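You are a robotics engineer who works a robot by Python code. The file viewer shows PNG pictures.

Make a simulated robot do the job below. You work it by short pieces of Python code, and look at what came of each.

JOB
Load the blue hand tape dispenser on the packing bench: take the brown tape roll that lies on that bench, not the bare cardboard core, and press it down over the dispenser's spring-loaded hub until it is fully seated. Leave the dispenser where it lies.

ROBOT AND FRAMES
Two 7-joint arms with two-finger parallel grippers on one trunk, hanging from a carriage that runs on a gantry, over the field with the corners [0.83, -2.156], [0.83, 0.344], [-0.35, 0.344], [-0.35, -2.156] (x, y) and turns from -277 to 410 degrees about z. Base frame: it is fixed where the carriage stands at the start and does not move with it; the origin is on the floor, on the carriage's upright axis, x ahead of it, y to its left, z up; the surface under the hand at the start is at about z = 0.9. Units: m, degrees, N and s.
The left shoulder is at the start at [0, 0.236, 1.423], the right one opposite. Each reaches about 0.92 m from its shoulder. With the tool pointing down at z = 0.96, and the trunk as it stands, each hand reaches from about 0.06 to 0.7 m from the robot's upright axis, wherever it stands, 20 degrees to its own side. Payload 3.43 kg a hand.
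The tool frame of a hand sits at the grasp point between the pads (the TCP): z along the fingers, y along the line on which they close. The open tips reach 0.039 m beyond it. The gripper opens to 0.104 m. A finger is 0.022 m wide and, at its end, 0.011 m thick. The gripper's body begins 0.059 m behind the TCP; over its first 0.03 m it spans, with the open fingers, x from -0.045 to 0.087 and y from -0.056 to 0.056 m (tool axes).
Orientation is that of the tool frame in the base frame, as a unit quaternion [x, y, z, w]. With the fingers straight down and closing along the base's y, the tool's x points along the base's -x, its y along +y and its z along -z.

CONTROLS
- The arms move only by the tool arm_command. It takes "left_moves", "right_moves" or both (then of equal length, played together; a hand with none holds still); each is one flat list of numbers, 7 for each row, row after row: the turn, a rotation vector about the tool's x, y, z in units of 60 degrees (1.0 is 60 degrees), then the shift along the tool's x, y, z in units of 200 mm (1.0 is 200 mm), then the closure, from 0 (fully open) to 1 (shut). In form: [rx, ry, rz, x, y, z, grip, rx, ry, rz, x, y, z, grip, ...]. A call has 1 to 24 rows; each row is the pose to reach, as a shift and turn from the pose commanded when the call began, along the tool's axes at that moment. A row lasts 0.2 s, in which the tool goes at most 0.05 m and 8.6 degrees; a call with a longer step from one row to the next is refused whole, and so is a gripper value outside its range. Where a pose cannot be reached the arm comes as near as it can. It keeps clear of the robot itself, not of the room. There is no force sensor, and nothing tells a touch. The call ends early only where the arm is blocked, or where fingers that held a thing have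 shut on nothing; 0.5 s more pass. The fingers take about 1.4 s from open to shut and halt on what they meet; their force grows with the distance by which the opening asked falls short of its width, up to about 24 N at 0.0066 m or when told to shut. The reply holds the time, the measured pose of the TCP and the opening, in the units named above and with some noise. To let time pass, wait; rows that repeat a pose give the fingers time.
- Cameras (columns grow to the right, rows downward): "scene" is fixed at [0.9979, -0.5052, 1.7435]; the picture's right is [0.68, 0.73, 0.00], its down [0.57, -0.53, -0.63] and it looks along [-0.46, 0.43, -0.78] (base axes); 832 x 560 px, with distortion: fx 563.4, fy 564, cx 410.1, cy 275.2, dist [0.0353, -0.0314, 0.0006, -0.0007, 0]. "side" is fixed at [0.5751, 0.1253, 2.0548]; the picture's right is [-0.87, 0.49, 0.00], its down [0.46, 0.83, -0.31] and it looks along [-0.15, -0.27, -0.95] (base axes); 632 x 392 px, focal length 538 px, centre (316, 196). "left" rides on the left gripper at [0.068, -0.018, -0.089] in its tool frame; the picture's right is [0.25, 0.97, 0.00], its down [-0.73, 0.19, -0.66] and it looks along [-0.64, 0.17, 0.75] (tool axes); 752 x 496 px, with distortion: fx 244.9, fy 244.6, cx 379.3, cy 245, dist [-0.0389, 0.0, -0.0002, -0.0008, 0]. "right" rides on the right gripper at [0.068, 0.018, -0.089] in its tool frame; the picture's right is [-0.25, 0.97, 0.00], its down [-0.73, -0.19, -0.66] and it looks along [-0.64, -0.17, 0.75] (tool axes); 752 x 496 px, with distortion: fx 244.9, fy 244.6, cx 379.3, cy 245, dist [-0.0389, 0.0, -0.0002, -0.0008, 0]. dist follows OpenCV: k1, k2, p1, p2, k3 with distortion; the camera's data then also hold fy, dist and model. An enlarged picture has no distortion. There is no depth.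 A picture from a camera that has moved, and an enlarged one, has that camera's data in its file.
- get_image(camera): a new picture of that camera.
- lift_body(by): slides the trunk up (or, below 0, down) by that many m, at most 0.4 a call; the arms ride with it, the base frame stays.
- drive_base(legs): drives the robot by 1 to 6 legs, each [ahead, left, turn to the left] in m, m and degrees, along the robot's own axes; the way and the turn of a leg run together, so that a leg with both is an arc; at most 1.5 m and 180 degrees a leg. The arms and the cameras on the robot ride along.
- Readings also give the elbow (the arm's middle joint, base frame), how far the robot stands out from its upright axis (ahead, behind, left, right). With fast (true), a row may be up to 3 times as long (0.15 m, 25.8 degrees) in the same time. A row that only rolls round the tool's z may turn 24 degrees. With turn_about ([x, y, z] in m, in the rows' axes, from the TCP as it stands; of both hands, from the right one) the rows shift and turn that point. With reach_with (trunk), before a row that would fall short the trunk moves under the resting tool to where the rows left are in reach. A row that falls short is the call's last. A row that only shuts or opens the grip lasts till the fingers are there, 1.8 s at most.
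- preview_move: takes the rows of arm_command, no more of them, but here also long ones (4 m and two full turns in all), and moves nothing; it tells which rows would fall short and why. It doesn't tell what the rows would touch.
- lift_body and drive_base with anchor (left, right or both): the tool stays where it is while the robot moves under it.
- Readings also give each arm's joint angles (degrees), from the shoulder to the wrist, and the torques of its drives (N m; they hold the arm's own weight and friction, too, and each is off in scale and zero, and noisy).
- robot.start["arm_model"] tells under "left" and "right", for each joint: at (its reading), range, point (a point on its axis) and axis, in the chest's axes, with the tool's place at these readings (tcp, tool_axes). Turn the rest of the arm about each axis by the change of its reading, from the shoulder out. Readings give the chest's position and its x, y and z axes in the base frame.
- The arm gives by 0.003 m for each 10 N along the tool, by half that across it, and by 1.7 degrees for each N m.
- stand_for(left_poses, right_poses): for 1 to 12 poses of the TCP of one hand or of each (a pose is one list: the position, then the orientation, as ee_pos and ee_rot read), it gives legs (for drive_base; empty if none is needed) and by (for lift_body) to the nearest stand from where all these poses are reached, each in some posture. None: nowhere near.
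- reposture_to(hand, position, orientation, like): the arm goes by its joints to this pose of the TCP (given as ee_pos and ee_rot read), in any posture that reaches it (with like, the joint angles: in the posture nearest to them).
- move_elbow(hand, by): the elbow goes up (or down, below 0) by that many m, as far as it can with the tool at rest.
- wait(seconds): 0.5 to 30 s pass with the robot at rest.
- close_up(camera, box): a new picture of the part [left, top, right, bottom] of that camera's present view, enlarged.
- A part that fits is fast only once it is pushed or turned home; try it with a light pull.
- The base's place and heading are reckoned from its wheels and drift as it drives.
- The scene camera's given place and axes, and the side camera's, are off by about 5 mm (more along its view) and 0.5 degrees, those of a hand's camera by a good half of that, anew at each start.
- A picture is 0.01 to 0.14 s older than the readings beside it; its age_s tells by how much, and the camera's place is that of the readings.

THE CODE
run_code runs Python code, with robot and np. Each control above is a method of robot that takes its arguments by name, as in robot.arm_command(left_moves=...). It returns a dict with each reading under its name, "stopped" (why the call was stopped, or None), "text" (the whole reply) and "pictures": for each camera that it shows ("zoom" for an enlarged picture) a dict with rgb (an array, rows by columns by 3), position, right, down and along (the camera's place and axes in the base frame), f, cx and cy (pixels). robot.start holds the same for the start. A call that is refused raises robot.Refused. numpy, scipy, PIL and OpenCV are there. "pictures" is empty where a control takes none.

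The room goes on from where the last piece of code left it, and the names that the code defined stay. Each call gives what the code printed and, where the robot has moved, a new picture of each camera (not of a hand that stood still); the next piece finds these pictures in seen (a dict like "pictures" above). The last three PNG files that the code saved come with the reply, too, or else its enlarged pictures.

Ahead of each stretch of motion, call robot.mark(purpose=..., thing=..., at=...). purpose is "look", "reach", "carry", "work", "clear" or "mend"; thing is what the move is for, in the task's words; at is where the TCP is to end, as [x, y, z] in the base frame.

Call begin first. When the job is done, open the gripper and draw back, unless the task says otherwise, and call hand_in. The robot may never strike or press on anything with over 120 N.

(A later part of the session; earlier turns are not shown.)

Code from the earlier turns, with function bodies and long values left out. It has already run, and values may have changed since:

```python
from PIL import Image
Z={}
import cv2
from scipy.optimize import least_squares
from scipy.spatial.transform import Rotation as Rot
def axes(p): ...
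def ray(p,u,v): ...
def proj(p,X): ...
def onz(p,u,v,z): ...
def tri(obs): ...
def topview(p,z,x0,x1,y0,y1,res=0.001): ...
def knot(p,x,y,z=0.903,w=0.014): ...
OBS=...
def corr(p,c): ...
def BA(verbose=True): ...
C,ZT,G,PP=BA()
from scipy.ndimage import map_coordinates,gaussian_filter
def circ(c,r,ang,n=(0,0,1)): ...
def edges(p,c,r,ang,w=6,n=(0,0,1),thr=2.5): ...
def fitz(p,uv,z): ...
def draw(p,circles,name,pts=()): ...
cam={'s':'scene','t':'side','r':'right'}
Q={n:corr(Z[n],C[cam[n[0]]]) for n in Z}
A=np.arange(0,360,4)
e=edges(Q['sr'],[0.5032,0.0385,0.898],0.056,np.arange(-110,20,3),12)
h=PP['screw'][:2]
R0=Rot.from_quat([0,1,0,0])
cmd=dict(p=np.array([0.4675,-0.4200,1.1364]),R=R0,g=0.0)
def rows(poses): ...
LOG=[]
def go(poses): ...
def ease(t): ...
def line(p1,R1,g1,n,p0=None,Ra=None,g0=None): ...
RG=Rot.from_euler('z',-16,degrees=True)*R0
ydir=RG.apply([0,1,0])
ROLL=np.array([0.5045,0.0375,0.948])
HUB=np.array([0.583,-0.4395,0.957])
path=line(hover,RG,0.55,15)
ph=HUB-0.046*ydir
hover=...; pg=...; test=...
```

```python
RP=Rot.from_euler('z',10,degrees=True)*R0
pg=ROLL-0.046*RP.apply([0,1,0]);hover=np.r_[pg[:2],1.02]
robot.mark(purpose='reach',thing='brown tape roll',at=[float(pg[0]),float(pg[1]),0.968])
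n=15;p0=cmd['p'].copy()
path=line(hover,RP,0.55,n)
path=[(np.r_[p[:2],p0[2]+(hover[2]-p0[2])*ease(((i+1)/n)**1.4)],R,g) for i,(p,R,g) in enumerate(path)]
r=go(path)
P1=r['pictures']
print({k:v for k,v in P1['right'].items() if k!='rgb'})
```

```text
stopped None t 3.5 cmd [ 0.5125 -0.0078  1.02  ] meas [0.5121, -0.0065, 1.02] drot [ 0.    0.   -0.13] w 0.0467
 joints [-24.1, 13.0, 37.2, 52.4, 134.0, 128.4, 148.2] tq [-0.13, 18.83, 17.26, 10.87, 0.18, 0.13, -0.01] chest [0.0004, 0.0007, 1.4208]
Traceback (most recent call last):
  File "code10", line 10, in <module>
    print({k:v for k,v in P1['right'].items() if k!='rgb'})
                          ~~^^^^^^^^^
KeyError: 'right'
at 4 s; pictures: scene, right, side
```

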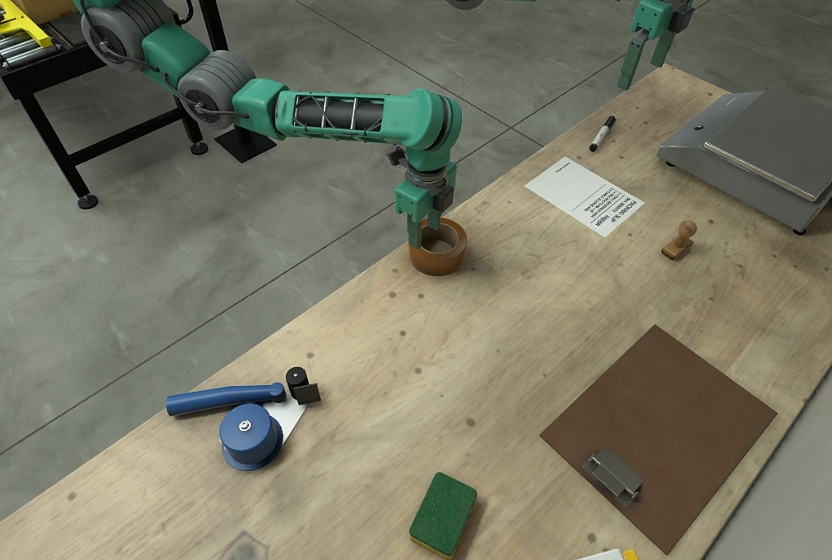

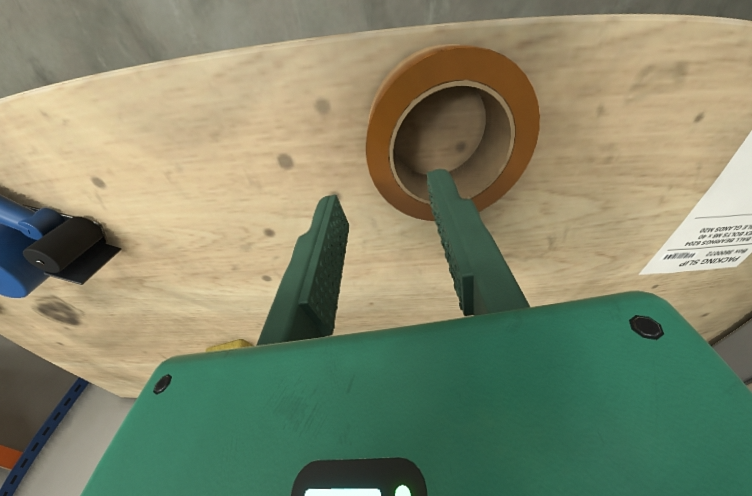

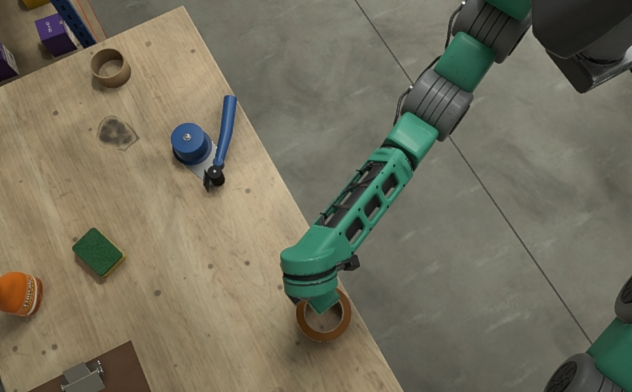

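```python
P1=dict(seen)
print({k:v for k,v in P1['right'].items() if k!='rgb'})
Z['rr']=robot.close_up(camera='right',box=[340,30,560,235])['pictures']['zoom']
print({k:v for k,v in Z['rr'].items() if k!='rgb'})
q1=corr(P1['right'],C['right'])
for k in 'bcdfg':
    uv,xy=knot(q1,*PP[k][:2],z=ZT)
    print(k,uv,np.array(xy)-PP[k][:2])
    OBS.append(('right',P1['right'],k,uv[0],uv[1],0.6))
C,ZT,G,PP=BA()
q=corr(Z['rr'],C['right'])
A1=np.r_[np.arange(10,290,4)]
def toolpose(p):
    # tool pose implied by the camera's reported pose
    A=axes(p);U,_,Vt=np.linalg.svd(A);A=U@Vt
    R=A.T@CAMAX
    return np.array(p['position'])-R@np.array([0.068,0.018,-0.089]),R
al=np.array([-0.068,-0.018,0.0]);rt=np.array([-0.018,0.068,0]);
CAMAX=np.array([[-0.2535,0.9673,0],[-0.729,-0.1910,-0.6573],[-0.6358,-0.1666,0.7536]]);U,_,Vt=np.linalg.svd(CAMAX);CAMAX=U@Vt
tp,tR=toolpose(Z['rr']);print(tp,(Rot.from_matrix(tR)*RP.inv()).as_rotvec(degrees=True))
c0=ROLL.copy()
e1=edges(q,c0,0.0556,A1,10);f1=fitz(q,e1,0.948);c0[:2]=f1[0][:2]
e2=edges(q,c0,0.038*f1[0][2]/0.0556,A1,3)
for z in (0.946,0.948,0.95): print(z,fitz(q,e1,z),fitz(q,e2,z))
draw(q,[(ROLL,0.0556),(ROLL,0.038),(ROLL-[0,0,0.048],0.038)],'a.png',np.r_[e1,e2])
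```

```text
{'position': array([ 0.441 , -0.002 ,  1.1103]), 'right': array([0.082 , 0.9966, 0.0003]), 'down': array([ 0.7507, -0.062 ,  0.6577]), 'along': array([ 0.6555, -0.0538, -0.7533]), 'f': 244.9, 'cx': 379.3, 'cy': 245.0, 'fy': 244.6, 'dist': array([-0.0389,  0.    , -0.0002, -0.0008,  0.    ]), 'model': 'radial', 'age_s': 0.026}
{'position': array([ 0.441 , -0.002 ,  1.1103]), 'right': array([0.082 , 0.9966, 0.0003]), 'down': array([ 0.7507, -0.062 ,  0.6577]), 'along': array([ 0.6555, -0.0538, -0.7533]), 'f': 557.0, 'cx': 203.2, 'cy': 519.8, 'age_s': 0.026}
b [ 98.0901 182.1942] [ 0.0012 -0.002 ]
c [285.0546 161.2434] [ 0.001  -0.0007]
d [322.6714 106.5377] [ 0.0008 -0.0005]
f [268.9263 232.4323] [ 0.0015 -0.0012]
g [266.2684 277.9366] [ 0.0019 -0.0016]
cost 23.24273067991917 69 max 1.4632156184144378
scene [-3.3031  2.9522  2.0868] [ 0.014  -0.4788  0.1219]
side [-1.8619  0.3473  1.5935] [-0.0483 -0.2777  0.1476]
right [-2.9842 -0.2918  1.242 ] [ 0.1179  0.1172 -0.1838]
table 0.9008112651140409 0.0010222517706430332 g [ 0.0106  0.0532  0.0384 -0.0314]
screw [ 0.5827 -0.4398  0.9649] [0.0006 0.0004 0.0011]
roller [ 0.5657 -0.3374  0.9609] [0.0006 0.0004 0.0011]
roll [0.5041 0.0379 0.9463] [0.0007 0.0007 0.0016]
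[ 0.5111 -0.0079  1.0213] [ 0.0137 -0.0316 -0.0224]
0.946 (array([0.5056, 0.0375, 0.0567]), 0.35) (array([0.5057, 0.0377, 0.0388]), 0.11)
0.948 (array([0.5048, 0.037 , 0.056 ]), 0.35) (array([0.5049, 0.0372, 0.0383]), 0.11)
0.95 (array([0.504 , 0.0365, 0.0553]), 0.34) (array([0.5041, 0.0366, 0.0379]), 0.11)
at 4 s; pictures: a.png
```

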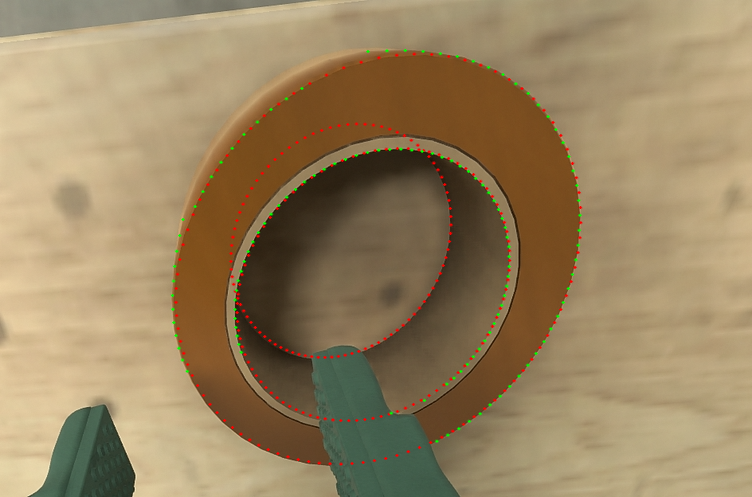

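```python
pgr=np.array([cmd['p'][0]+0.0012,cmd['p'][1]-0.0005,0.968])
robot.mark(purpose='reach',thing='brown tape roll',at=[float(v) for v in pgr])
path=line(pgr,RP,0.62,5)+[(pgr,RP,1.0)]
r=go(path)
Z['rg']=robot.close_up(camera='right',box=[340,70,680,330])['pictures']['zoom']
Z['sg']=robot.close_up(camera='scene',box=[375,195,495,290])['pictures']['zoom']
```

```text
stopped None t 5.8 cmd [ 0.5137 -0.0083  0.968 ] meas [0.5135, -0.0081, 0.9689] drot [-0.2383  0.0942 -0.0158] w 0.0179
 joints [-24.0, 14.9, 31.2, 49.7, 140.1, 118.1, 154.1] tq [0.5, 19.17, 16.55, 11.0, 0.18, -0.01, 0.07] chest [0.0001, 0.0001, 1.4243]
at 6 s; pictures: scene, right, side, 022_zoom.png, 023_zoom.png
```

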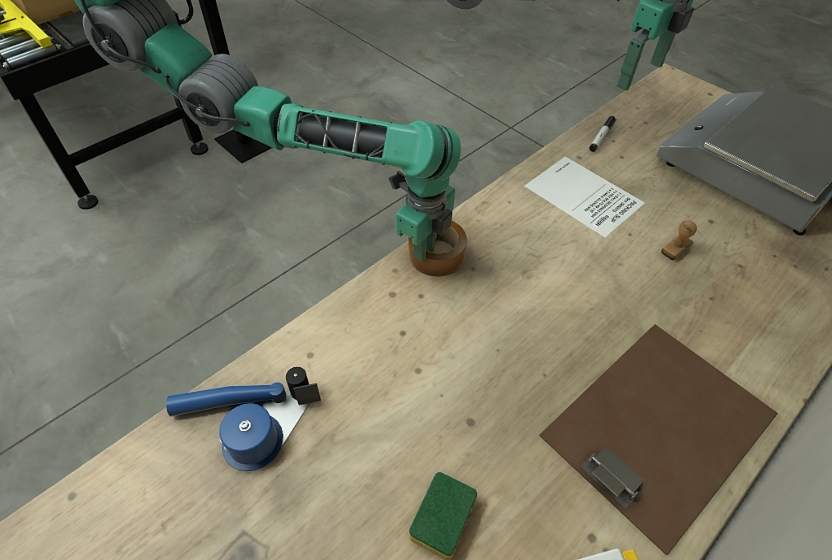

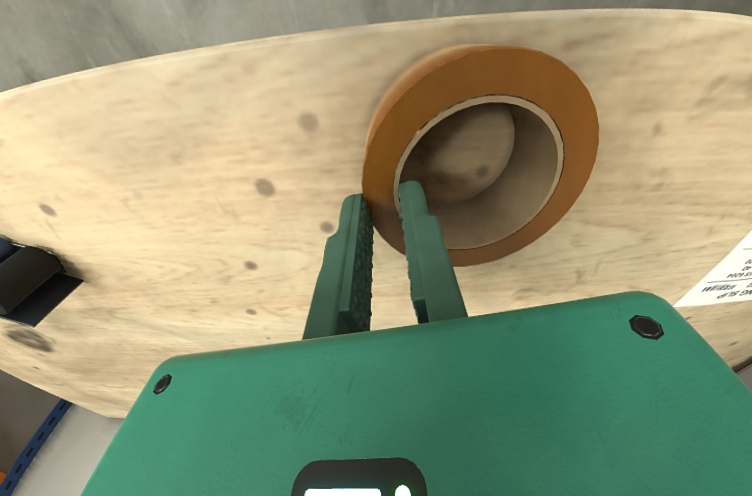

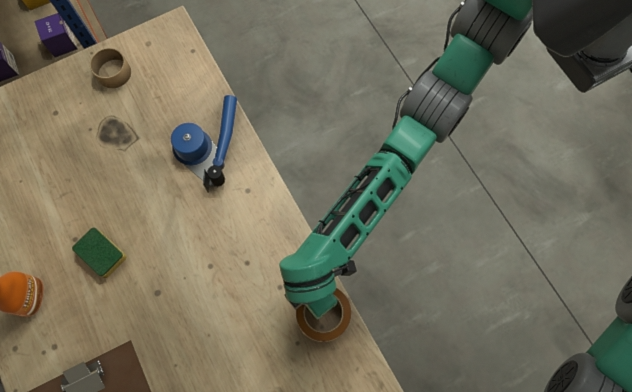

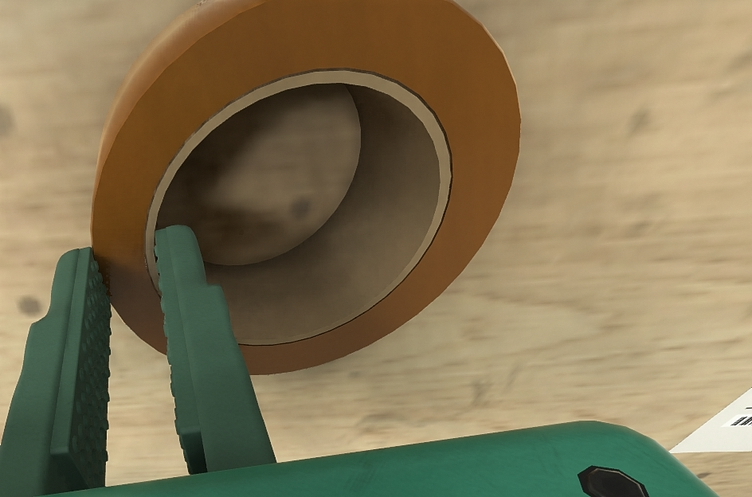

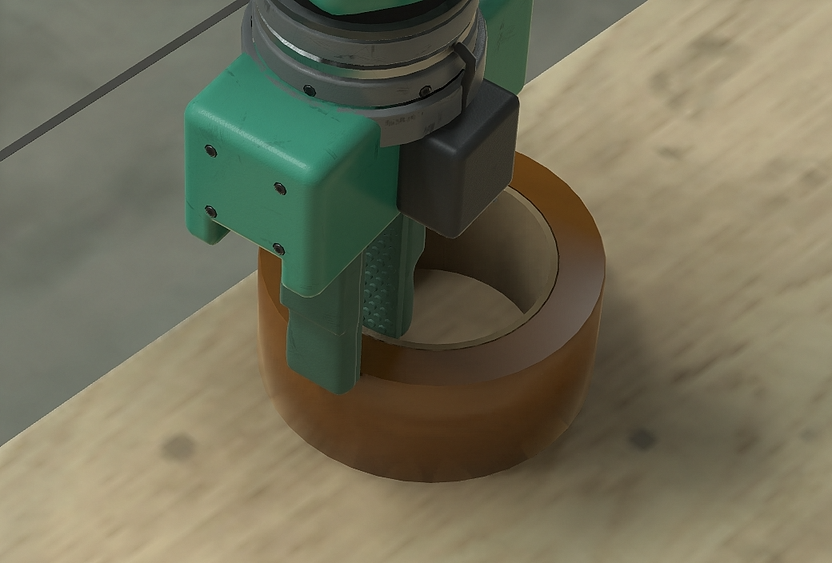

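```python
def pin(p,pos,R):
    # picture with the camera placed by a given tool pose (instead of the noisy reading)
    q=dict(p);M=R.as_matrix();q['position']=np.array(pos)+M@np.array([0.068,0.018,-0.089]);q['right'],q['down'],q['along']=CAMAX@M.T
    return corr(q,C['right'])
def raysof(p,uv): return np.array(p['position']),np.array([ray(p,u,v)[1] for u,v in uv])
def fitroll(items,x0):
    # items: (picture, edge pixels, radius, depth under the top)
    RS=[(raysof(p,e),r,d) for p,e,r,d in items if len(e)]
    def f(x):
        n=np.array([x[3],x[4],1]);n/=np.linalg.norm(n);out=[]
        for (o,D),r,d in RS:
            c=x[:3]-d*n;X=o+D*(((c-o)@n)/(D@n))[:,None]
            out+=list(np.linalg.norm(X-c,axis=1)-r)
        return np.array(out)
    o=least_squares(f,x0,loss='cauchy',f_scale=0.00015,x_scale=[1e-3]*3+[0.02]*2)
    return o.x,float(np.median(np.abs(o.fun))*1000)
def rollpose(q,x0,yaw,name=None,ws=(8,3,2),bottom=True):
    x=np.array(x0,float)
    for w in ws:
        n=np.array([x[3],x[4],1]);n/=np.linalg.norm(n)
        it=[(q,edges(q,x[:3],0.0556,np.arange(-15,150,3)+yaw,w,n),0.0556,0.0003)]
        if w<=3: it.append((q,edges(q,x[:3],0.038,np.arange(-20,230,3)+yaw,w,n),0.038,0))
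        if bottom: it.append((q,edges(q,x[:3]-0.048*n,0.038,np.arange(-30,90,3)+yaw,w,n,1.5),0.038,0.048))
        x,e=fitroll(it,x)
    n=np.array([x[3],x[4],1]);n/=np.linalg.norm(n)
    if name: draw(q,[(x[:3],0.0556,n),(x[:3],0.038,n),(x[:3]-0.048*n,0.038,n)],name,np.concatenate([i[1] for i in it if len(i[1])]))
    print('roll top',x[:3],'tilt',np.degrees(x[3:]),'bottom',x[:3]-0.048*n,'res',e,'in tool',cmd['R'].inv().apply(x[:3]-cmd['p']))
    return x
x=rollpose(pin(seen['right'],cmd['p'],cmd['R']),[0.5057,0.037,0.948,0,0],10,'a.png')
off=cmd['R'].inv().apply(x[:3]-cmd['p'])
ph=HUB-RG.apply(off)
robot.mark(purpose='carry',thing='brown tape roll',at=[float(ph[0]),float(ph[1]),0.999])
r=go(line(cmd['p']+[0,-0.005,0.035],RP,1.0,4))
p=robot.get_image(camera='right')['pictures']['right']
x=rollpose(pin(p,cmd['p'],cmd['R']),np.r_[cmd['p']+RP.apply(off),0,0],10,'b.png')
```

```text
roll top [0.5044 0.0343 0.9487] tilt [-0.0679 -1.5658] bottom [0.5045 0.0356 0.9007] res 0.11942156374050716 in tool [0.0017 0.0436 0.0193]
stopped None t 7.0 cmd [ 0.5137 -0.0133  1.003 ] meas [0.5142, -0.0125, 1.0033] drot [-0.2284 -0.02   -0.0158] w 0.0179
 joints [-23.6, 13.2, 35.5, 51.5, 135.9, 125.0, 149.7] tq [0.27, 20.53, 18.36, 11.6, 0.13, 0.24, 0.05] chest [-0.0001, 0.0001, 1.4243]
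roll top [0.5054 0.0316 0.9826] tilt [-0.2352  0.0753] bottom [0.5056 0.0316 0.9346] res 0.0572066094986709 in tool [0.0004 0.0457 0.0204]
at 7 s; pictures: scene, right, side, a.png, b.png
```

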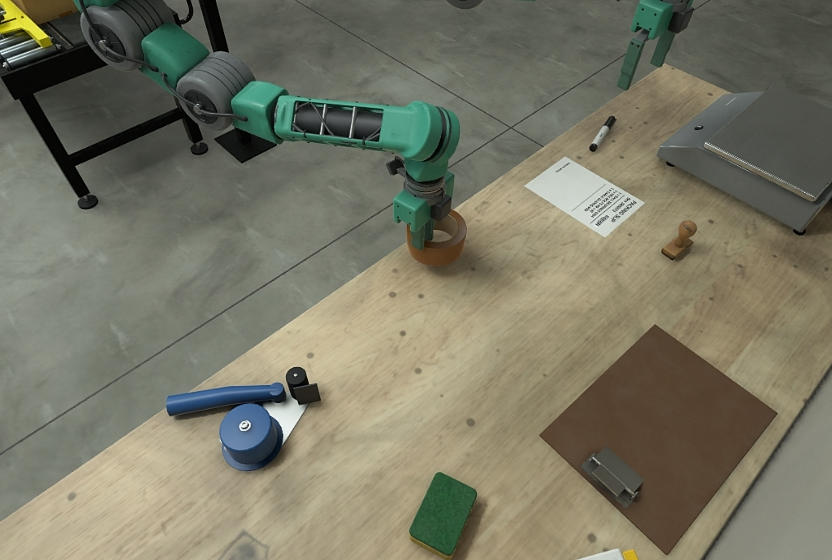

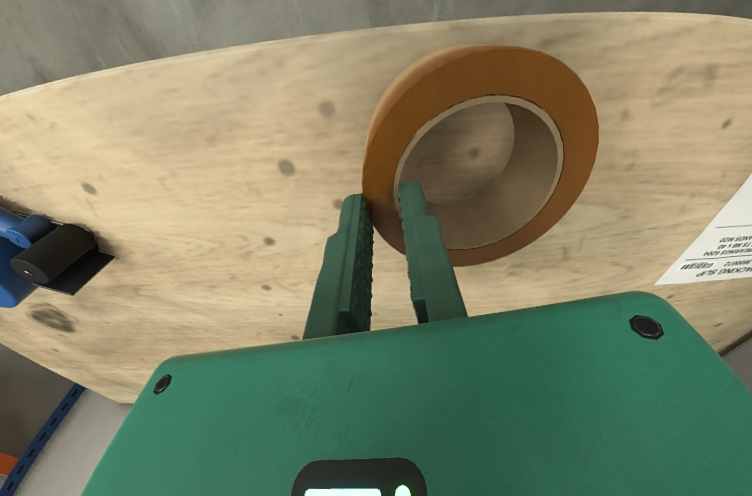

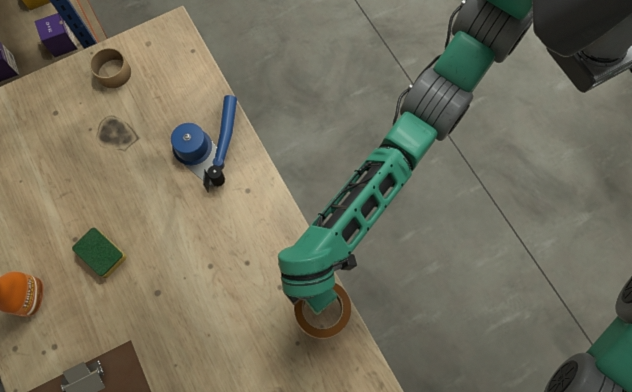

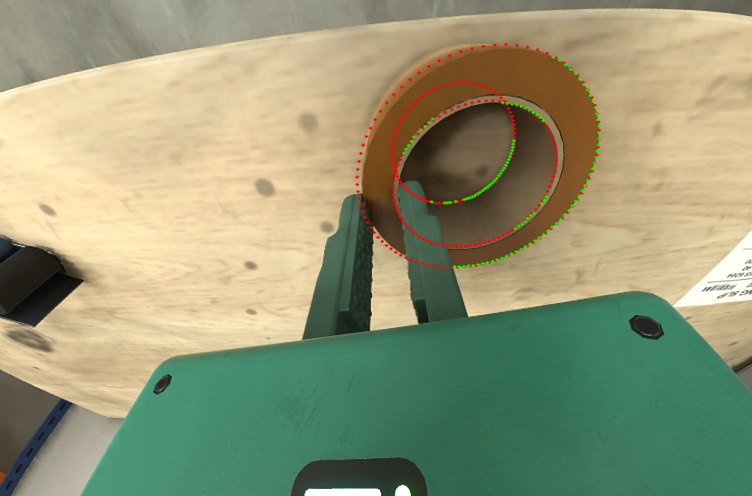

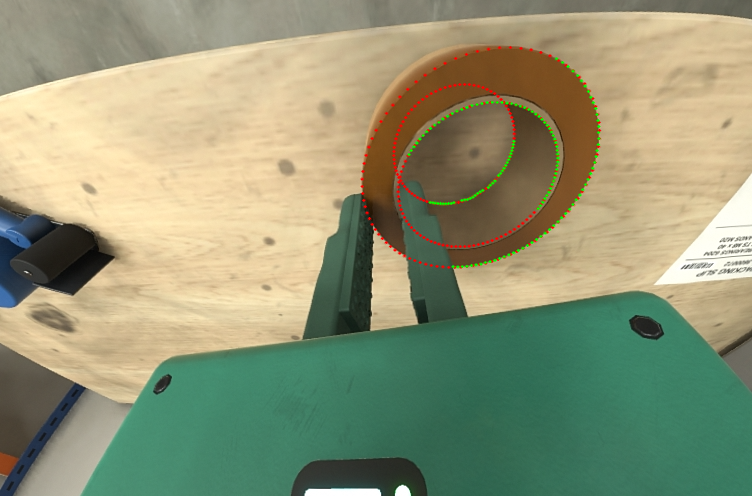

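```python
off=np.array([0.0004,0.0457,0.0204])
HUB=np.array([0.5833,-0.4391,0.957])
ph=HUB-RG.apply(off);ph[2]=1.036
p0=cmd['p'].copy();n=17
path=line(ph,RG,1.0,n)
zs=[1.008,1.02,1.036,1.052,1.064,1.072,1.076,1.078,1.078,1.078,1.077,1.075,1.072,1.068,1.064,1.059,1.052]
path=[(np.r_[p[:2],z],R,g) for (p,R,g),z in zip(path,zs)]+[(np.r_[ph[:2],z],RG,1.0) for z in (1.044,1.038,1.036)]
robot.mark(purpose='carry',thing='brown tape roll',at=[float(ph[0]),float(ph[1]),0.999])
r=go(path)
Z['r2']=robot.close_up(camera='right',box=[350,35,610,285])['pictures']['zoom']
Z['s2']=robot.close_up(camera='scene',box=[175,345,315,480])['pictures']['zoom']
Z['t2']=robot.close_up(camera='side',box=[140,95,240,180])['pictures']['zoom']
```

```text
stopped None t 11.1 cmd [ 0.5711 -0.4831  1.036 ] meas [0.5724, -0.483, 1.0359] drot [0.0159 0.1134 0.2582] w 0.0179
 joints [23.4, 32.0, 28.7, 36.6, 138.9, 120.5, 131.2] tq [0.43, 23.13, 19.09, 11.36, 0.3, 0.04, 0.01] chest [-0.0013, -0.0012, 1.4226]
at 11 s; pictures: scene, right, side, 029_zoom.png, 030_zoom.png, 031_zoom.png
```

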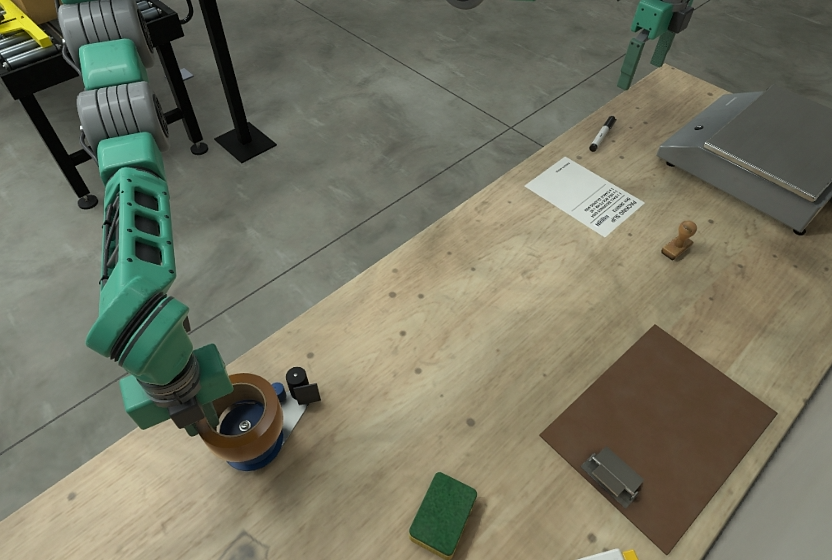

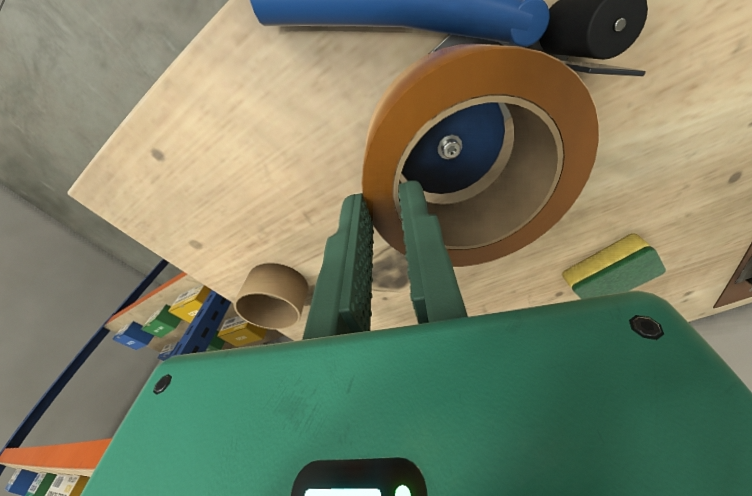

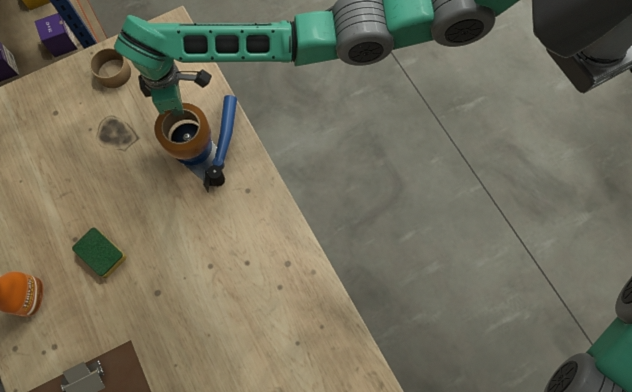

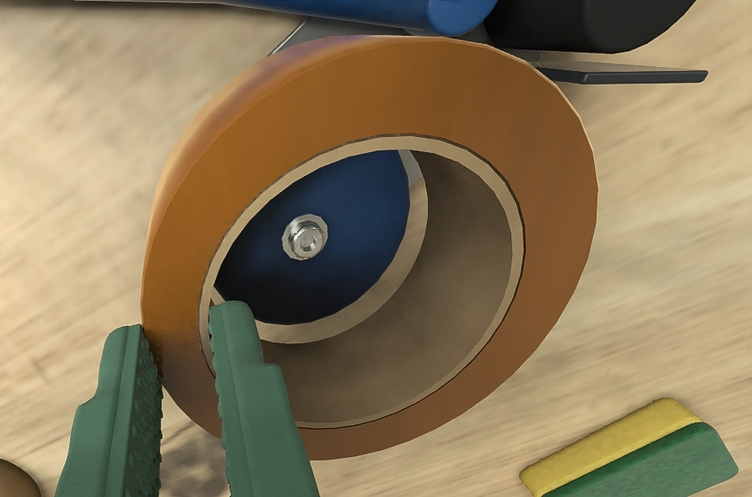

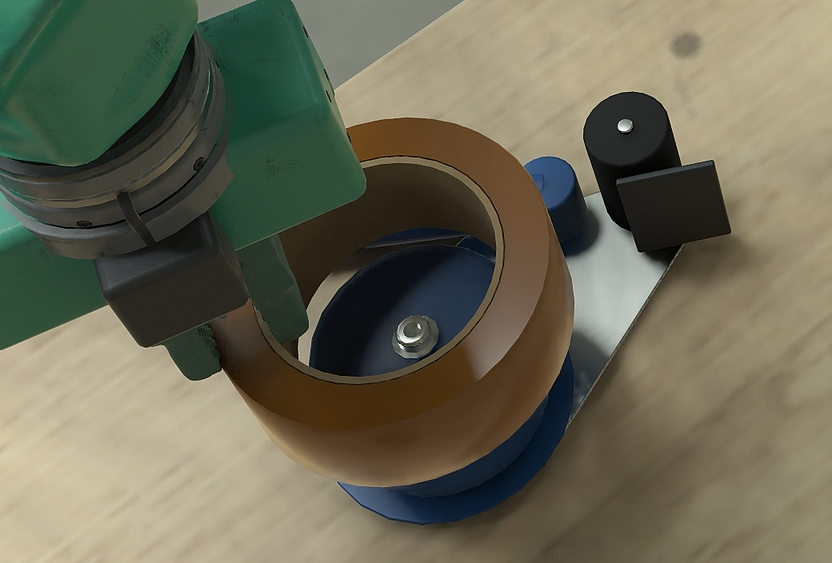

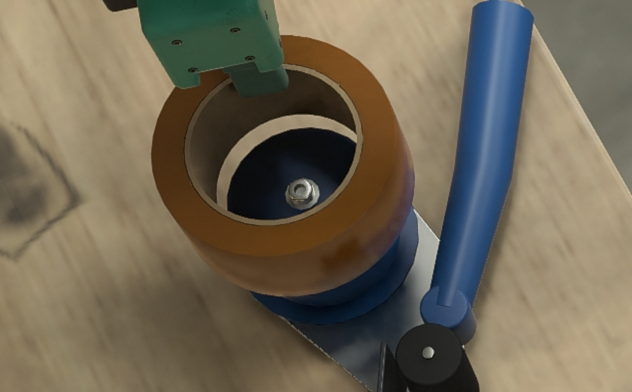

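```python
qr=pin(Z['r2'],cmd['p'],cmd['R']);qs=corr(Z['s2'],C['scene']);qt=corr(Z['t2'],C['side'])
sc,e=tri([(qr,309,241),(qs,413,328),(qt,301,189.5)]);print('screw',sc,e)
print('screw s+t',tri([(qs,413,328),(qt,301,189.5)]))
xr=rollpose(qr,np.r_[cmd['p']+RG.apply(off),0,0],-16,'a.png',ws=(5,3,3))
def multi(q,x,arcs,name,ws=(6,3,2)):
    x=np.array(x)
    for w in ws:
        n=np.array([x[3],x[4],1]);n/=np.linalg.norm(n)
        it=[(q,edges(q,x[:3]-d*n,r,np.arange(a0,a1,3),w,n,1.5),r,d) for r,d,a0,a1 in arcs if w<=3 or not(r<0.04 and d==0)]
        x,e=fitroll(it,x)
    n=np.array([x[3],x[4],1]);n/=np.linalg.norm(n)
    draw(q,[(x[:3]-d*n,r,n) for r,d,_,_ in arcs],name,np.concatenate([i[1] for i in it if len(i[1])]))
    print('roll top',x[:3],'tilt',np.degrees(x[3:]),'bottom',x[:3]-0.048*n,'res',e)
    return x,it
xs,its=multi(qs,xr,[(0.0556,0.0003,130,195),(0.038,0,-50,195),(0.038,0.048,165,270),(0.0556,0.0477,-40,100)],'b.png')
xt,itt=multi(qt,xr,[(0.0556,0.0003,-70,-10),(0.0556,0.0003,170,230),(0.038,0,-70,220),(0.038,0.048,190,340),(0.0556,0.0477,10,160)],'c.png')
def bot(x):
    n=np.array([x[3],x[4],1]);return x[:3]-0.048*n/np.linalg.norm(n)
b,e=tri([(q,*proj(q,bot(x))[0]) for q,x in((qr,xr),(qs,xs),(qt,xt))]);print('bottom',b,e,'minus screw',b-sc)
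t,e=tri([(q,*proj(q,x[:3])[0]) for q,x in((qr,xr),(qs,xs),(qt,xt))]);print('top',t,e,'minus screw',t-sc)
for q,a in((qr,np.arange(-60,90,3)),(qs,np.arange(150,290,3)),(qt,np.arange(190,340,3))):
    e=edges(q,[*sc[:2],0.9562],0.0365,a,5)
    for z in(0.955,0.957):print(z,fitz(q,e,z))
```

```text
screw [ 0.5823 -0.4389  0.9652] [0.5, 0.5, 0.6]
screw s+t (array([ 0.582 , -0.4393,  0.9643]), [0.3, 0.3])
roll top [ 0.5836 -0.439   1.0155] tilt [-0.3048  0.2355] bottom [ 0.5839 -0.4392  0.9675] res 0.018674103145231713 in tool [0.0001 0.0459 0.0205]
roll top [ 0.5847 -0.4402  1.0178] tilt [-0.0728  0.1224] bottom [ 0.5848 -0.4403  0.9698] res 0.07000124144914549
roll top [ 0.583  -0.439   1.0178] tilt [0.1096 0.0503] bottom [ 0.5829 -0.4391  0.9698] res 0.1405596820177879
bottom [ 0.5834 -0.4398  0.968 ] [0.6, 0.5, 0.5] minus screw [ 0.0011 -0.0008  0.0028]
top [ 0.5833 -0.4397  1.016 ] [0.6, 0.5, 0.4] minus screw [ 0.001  -0.0007  0.0508]
0.955 (array([ 0.5837, -0.439 ,  0.0369]), 0.29)
0.957 (array([ 0.5828, -0.4391,  0.0364]), 0.28)
0.955 (array([ 0.5826, -0.439 ,  0.0375]), 0.69)
0.957 (array([ 0.5836, -0.4392,  0.0374]), 0.68)
0.955 (array([ 0.5824, -0.4403,  0.0368]), 0.17)
0.957 (array([ 0.5824, -0.4393,  0.0367]), 0.17)
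at 11 s; pictures: a.png, b.png, c.png
```

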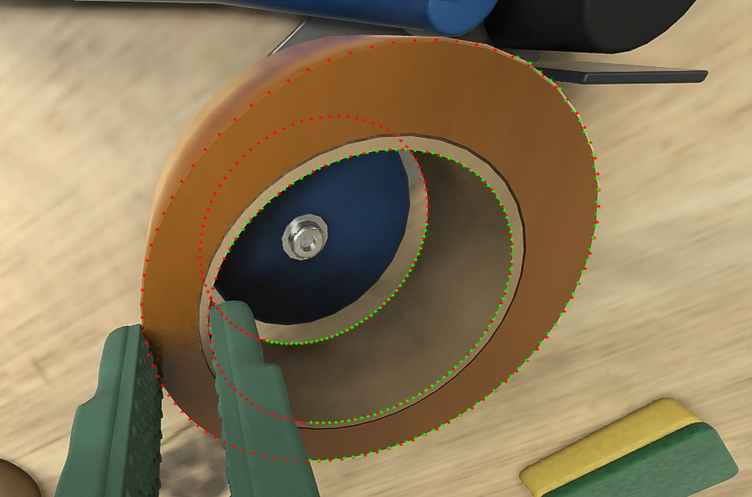

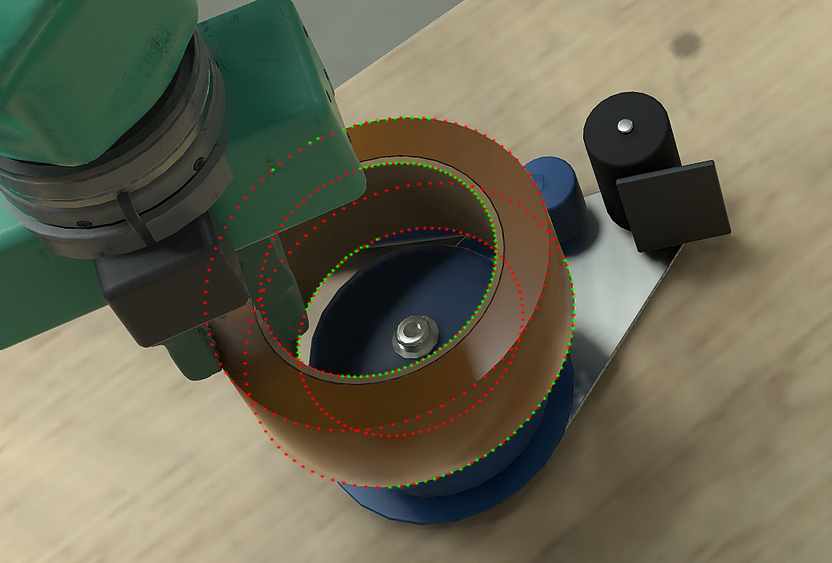

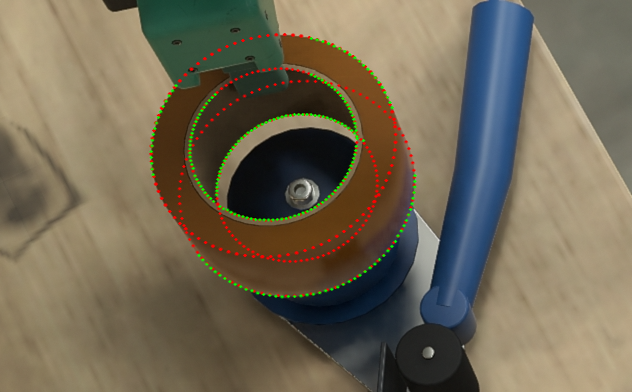

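```python
xy=cmd['p'][:2]+[-0.001,0.0004]
robot.mark(purpose='work',thing='brown tape roll over the hub',at=[float(xy[0]),float(xy[1]),0.9995])
r=go([(np.r_[xy,z],RG,1.0) for z in (1.033,1.029,1.025,1.021,1.017,1.013,1.009,1.005,1.0015,0.9995)])
Z['r3']=robot.close_up(camera='right',box=[350,35,610,285])['pictures']['zoom']
Z['s3']=robot.close_up(camera='scene',box=[175,345,315,480])['pictures']['zoom']
Z['t3']=robot.close_up(camera='side',box=[140,95,240,180])['pictures']['zoom']
```

```text
stopped None t 13.5 cmd [ 0.5701 -0.4827  0.9995] meas [0.5714, -0.4827, 1.0014] drot [-0.0319 -0.227   0.0154] w 0.0179
 joints [23.4, 32.6, 24.4, 36.4, 142.5, 114.2, 134.8] tq [-0.81, 20.12, 15.56, 9.22, 0.33, 0.18, -0.06] chest [-0.0009, -0.0015, 1.4226]
at 14 s; pictures: scene, right, side, 034_zoom.png, 035_zoom.png, 036_zoom.png
```

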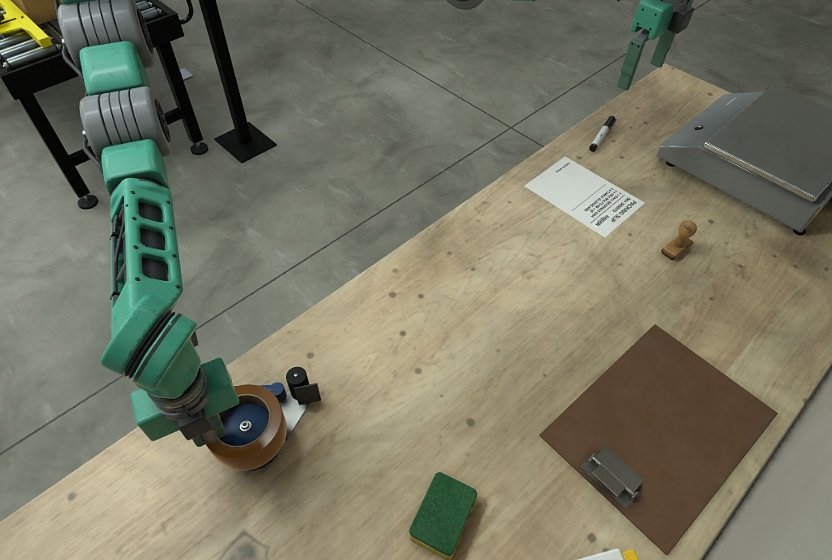

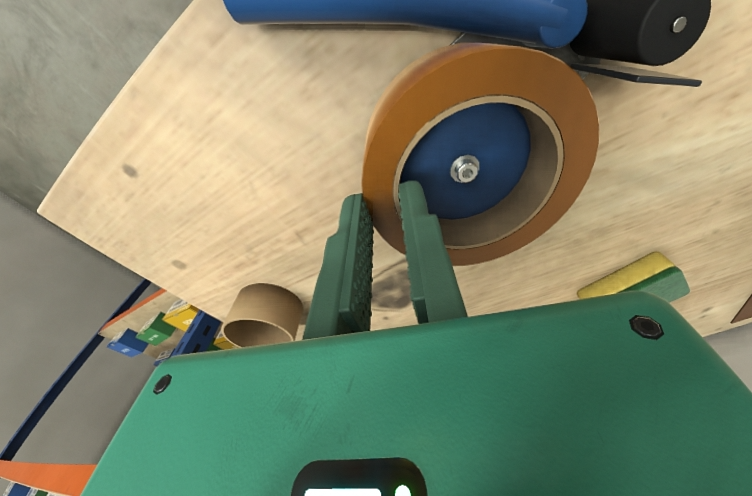

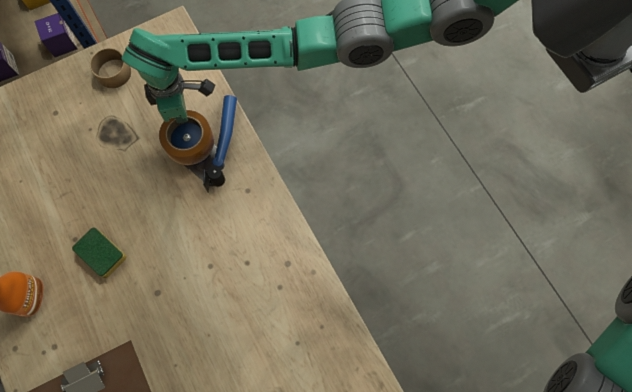

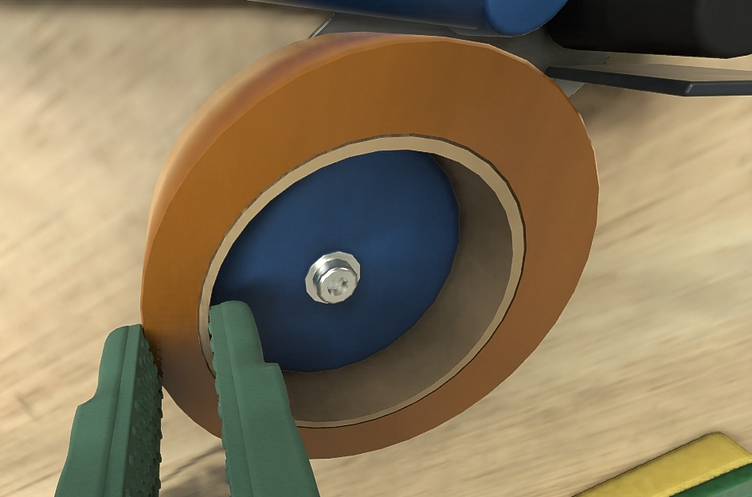

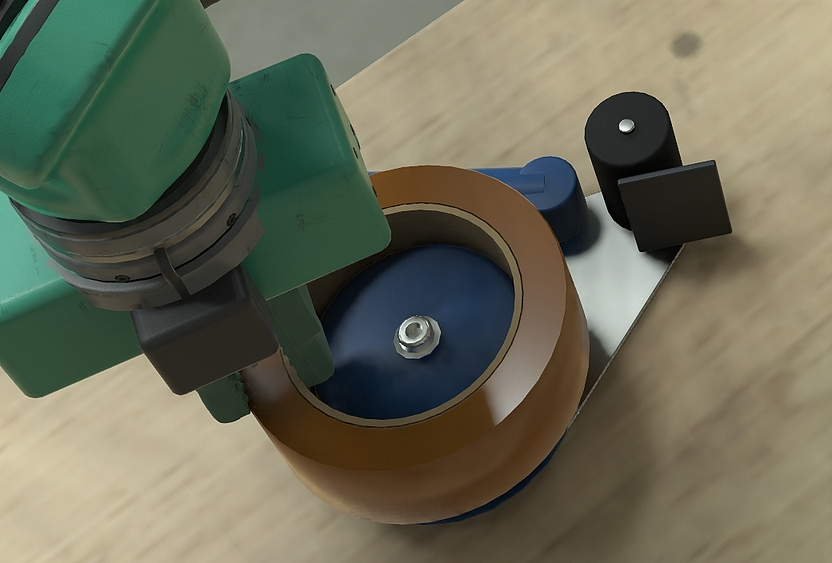

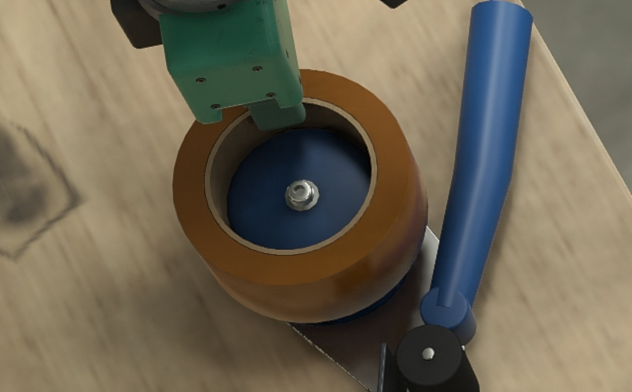

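```python
ctr=(cmd['p']+RG.apply([0.0001,0.0459,0]))[:2]
robot.mark(purpose='reach',thing='top face of the brown tape roll',at=[float(ctr[0]),float(ctr[1]),1.028])
p0=cmd['p'].copy()
path=[(p0,RG,0.68)]
for s_,z,g in[(0,1.006,0.68),(0,1.018,0.68),(0.03,1.029,0.66),(0.22,1.034,0.53),(0.52,1.035,0.40),(0.8,1.034,0.28),(0.96,1.031,0.21),(1,1.028,0.21)]:
    path.append((np.r_[p0[:2]+(ctr-p0[:2])*s_,z],RG,g))
r=go(path)
Z['r4']=robot.close_up(camera='right',box=[240,60,520,300])['pictures']['zoom']
Z['s4']=robot.close_up(camera='scene',box=[175,345,315,480])['pictures']['zoom']
Z['t4']=robot.close_up(camera='side',box=[140,95,240,180])['pictures']['zoom']
```

```text
stopped None t 16.3 cmd [ 0.5826 -0.4386  1.028 ] meas [0.5821, -0.4386, 1.0289] drot [-0.227   0.0319  0.0154] w 0.0816
 joints [19.0, 30.0, 28.2, 39.3, 138.5, 120.6, 135.6] tq [0.26, 22.04, 17.59, 10.63, 0.25, -0.01, 0.01] chest [-0.0012, -0.0013, 1.4226]
at 16 s; pictures: scene, right, side, 039_zoom.png, 040_zoom.png, 041_zoom.png
```

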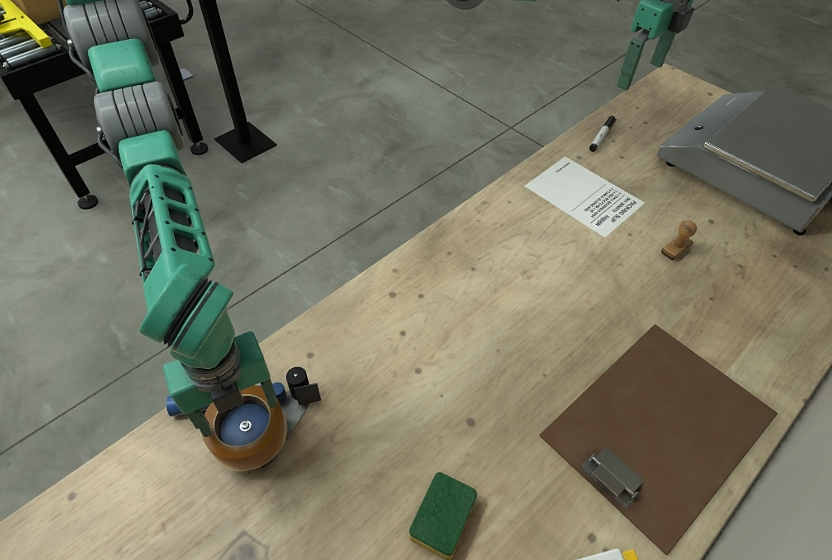

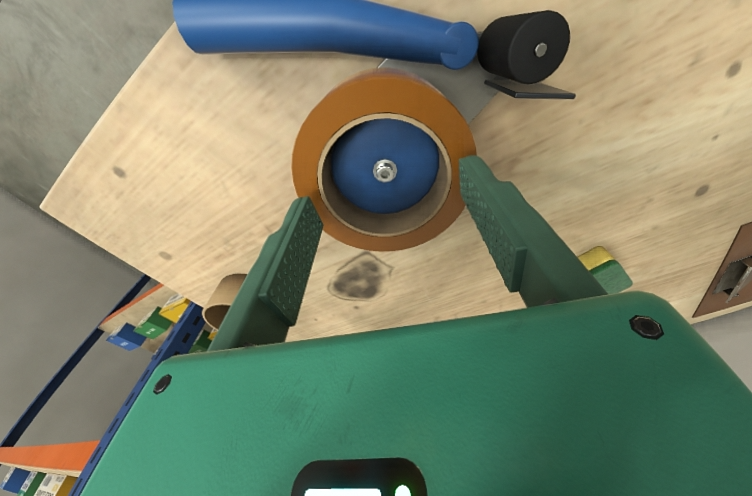

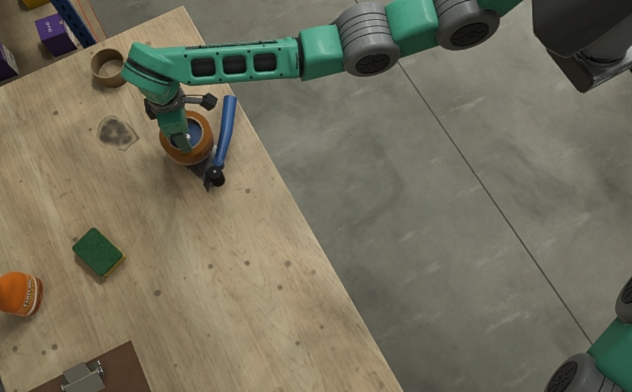

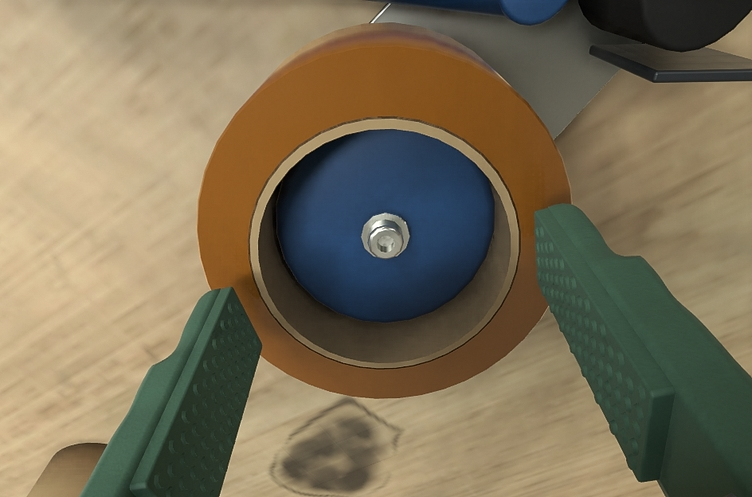

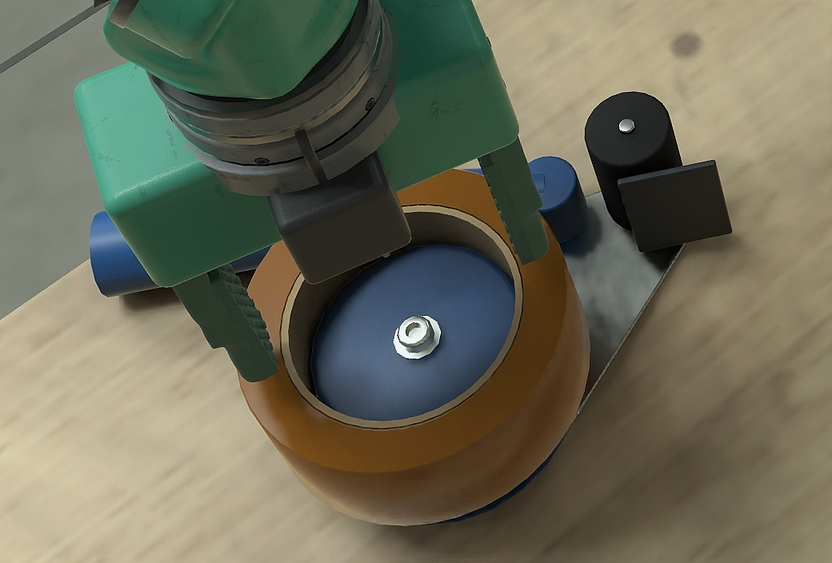

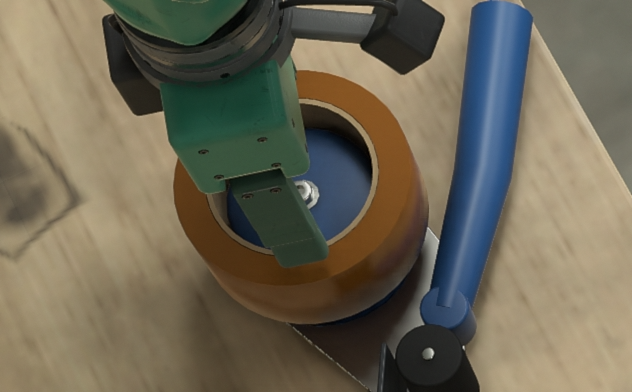

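```python
qr=pin(Z['r4'],cmd['p'],cmd['R'])
x4,_=multi(qr,[*ctr,0.9795,0,0],[(0.0556,0.0003,-70,40),(0.038,0,0,360)],'a.png')
print(x4[:2]-ctr)
if np.linalg.norm(x4[:2]-ctr)<0.002:
    robot.mark(purpose='work',thing='brown tape roll, pressed home on the hub',at=[float(ctr[0]),float(ctr[1]),0.9935])
    r=go([(np.r_[ctr,z],RG,0.21) for z in (1.023,1.018,1.013,1.008,1.003,0.998,0.994,0.990,0.987,0.986)])
    Z['r5']=robot.close_up(camera='right',box=[240,60,520,300])['pictures']['zoom']
    Z['s5']=robot.close_up(camera='scene',box=[175,355,315,490])['pictures']['zoom']
    Z['t5']=robot.close_up(camera='side',box=[140,95,240,180])['pictures']['zoom']
    for n in('r5','s5','t5'):Image.fromarray(Z[n]['rgb']).save(n+'.png')
```

```text
roll top [ 0.5837 -0.4392  0.9794] tilt [ 0.0355 -0.245 ] bottom [ 0.5837 -0.439   0.9314] res 0.014913904651789323
[ 0.0011 -0.0006]
stopped None t 18.4 cmd [ 0.5826 -0.4386  0.986 ] meas [0.5835, -0.4383, 0.9878] drot [0.     0.     0.1289] w 0.0817
 joints [19.1, 32.0, 22.8, 37.8, 142.8, 113.2, 139.6] tq [0.35, 20.73, 15.09, 8.67, 0.02, -0.48, 0.03] chest [-0.0011, -0.0014, 1.4227]
at 18 s; pictures: scene, right, side, r5.png, s5.png, t5.png
```

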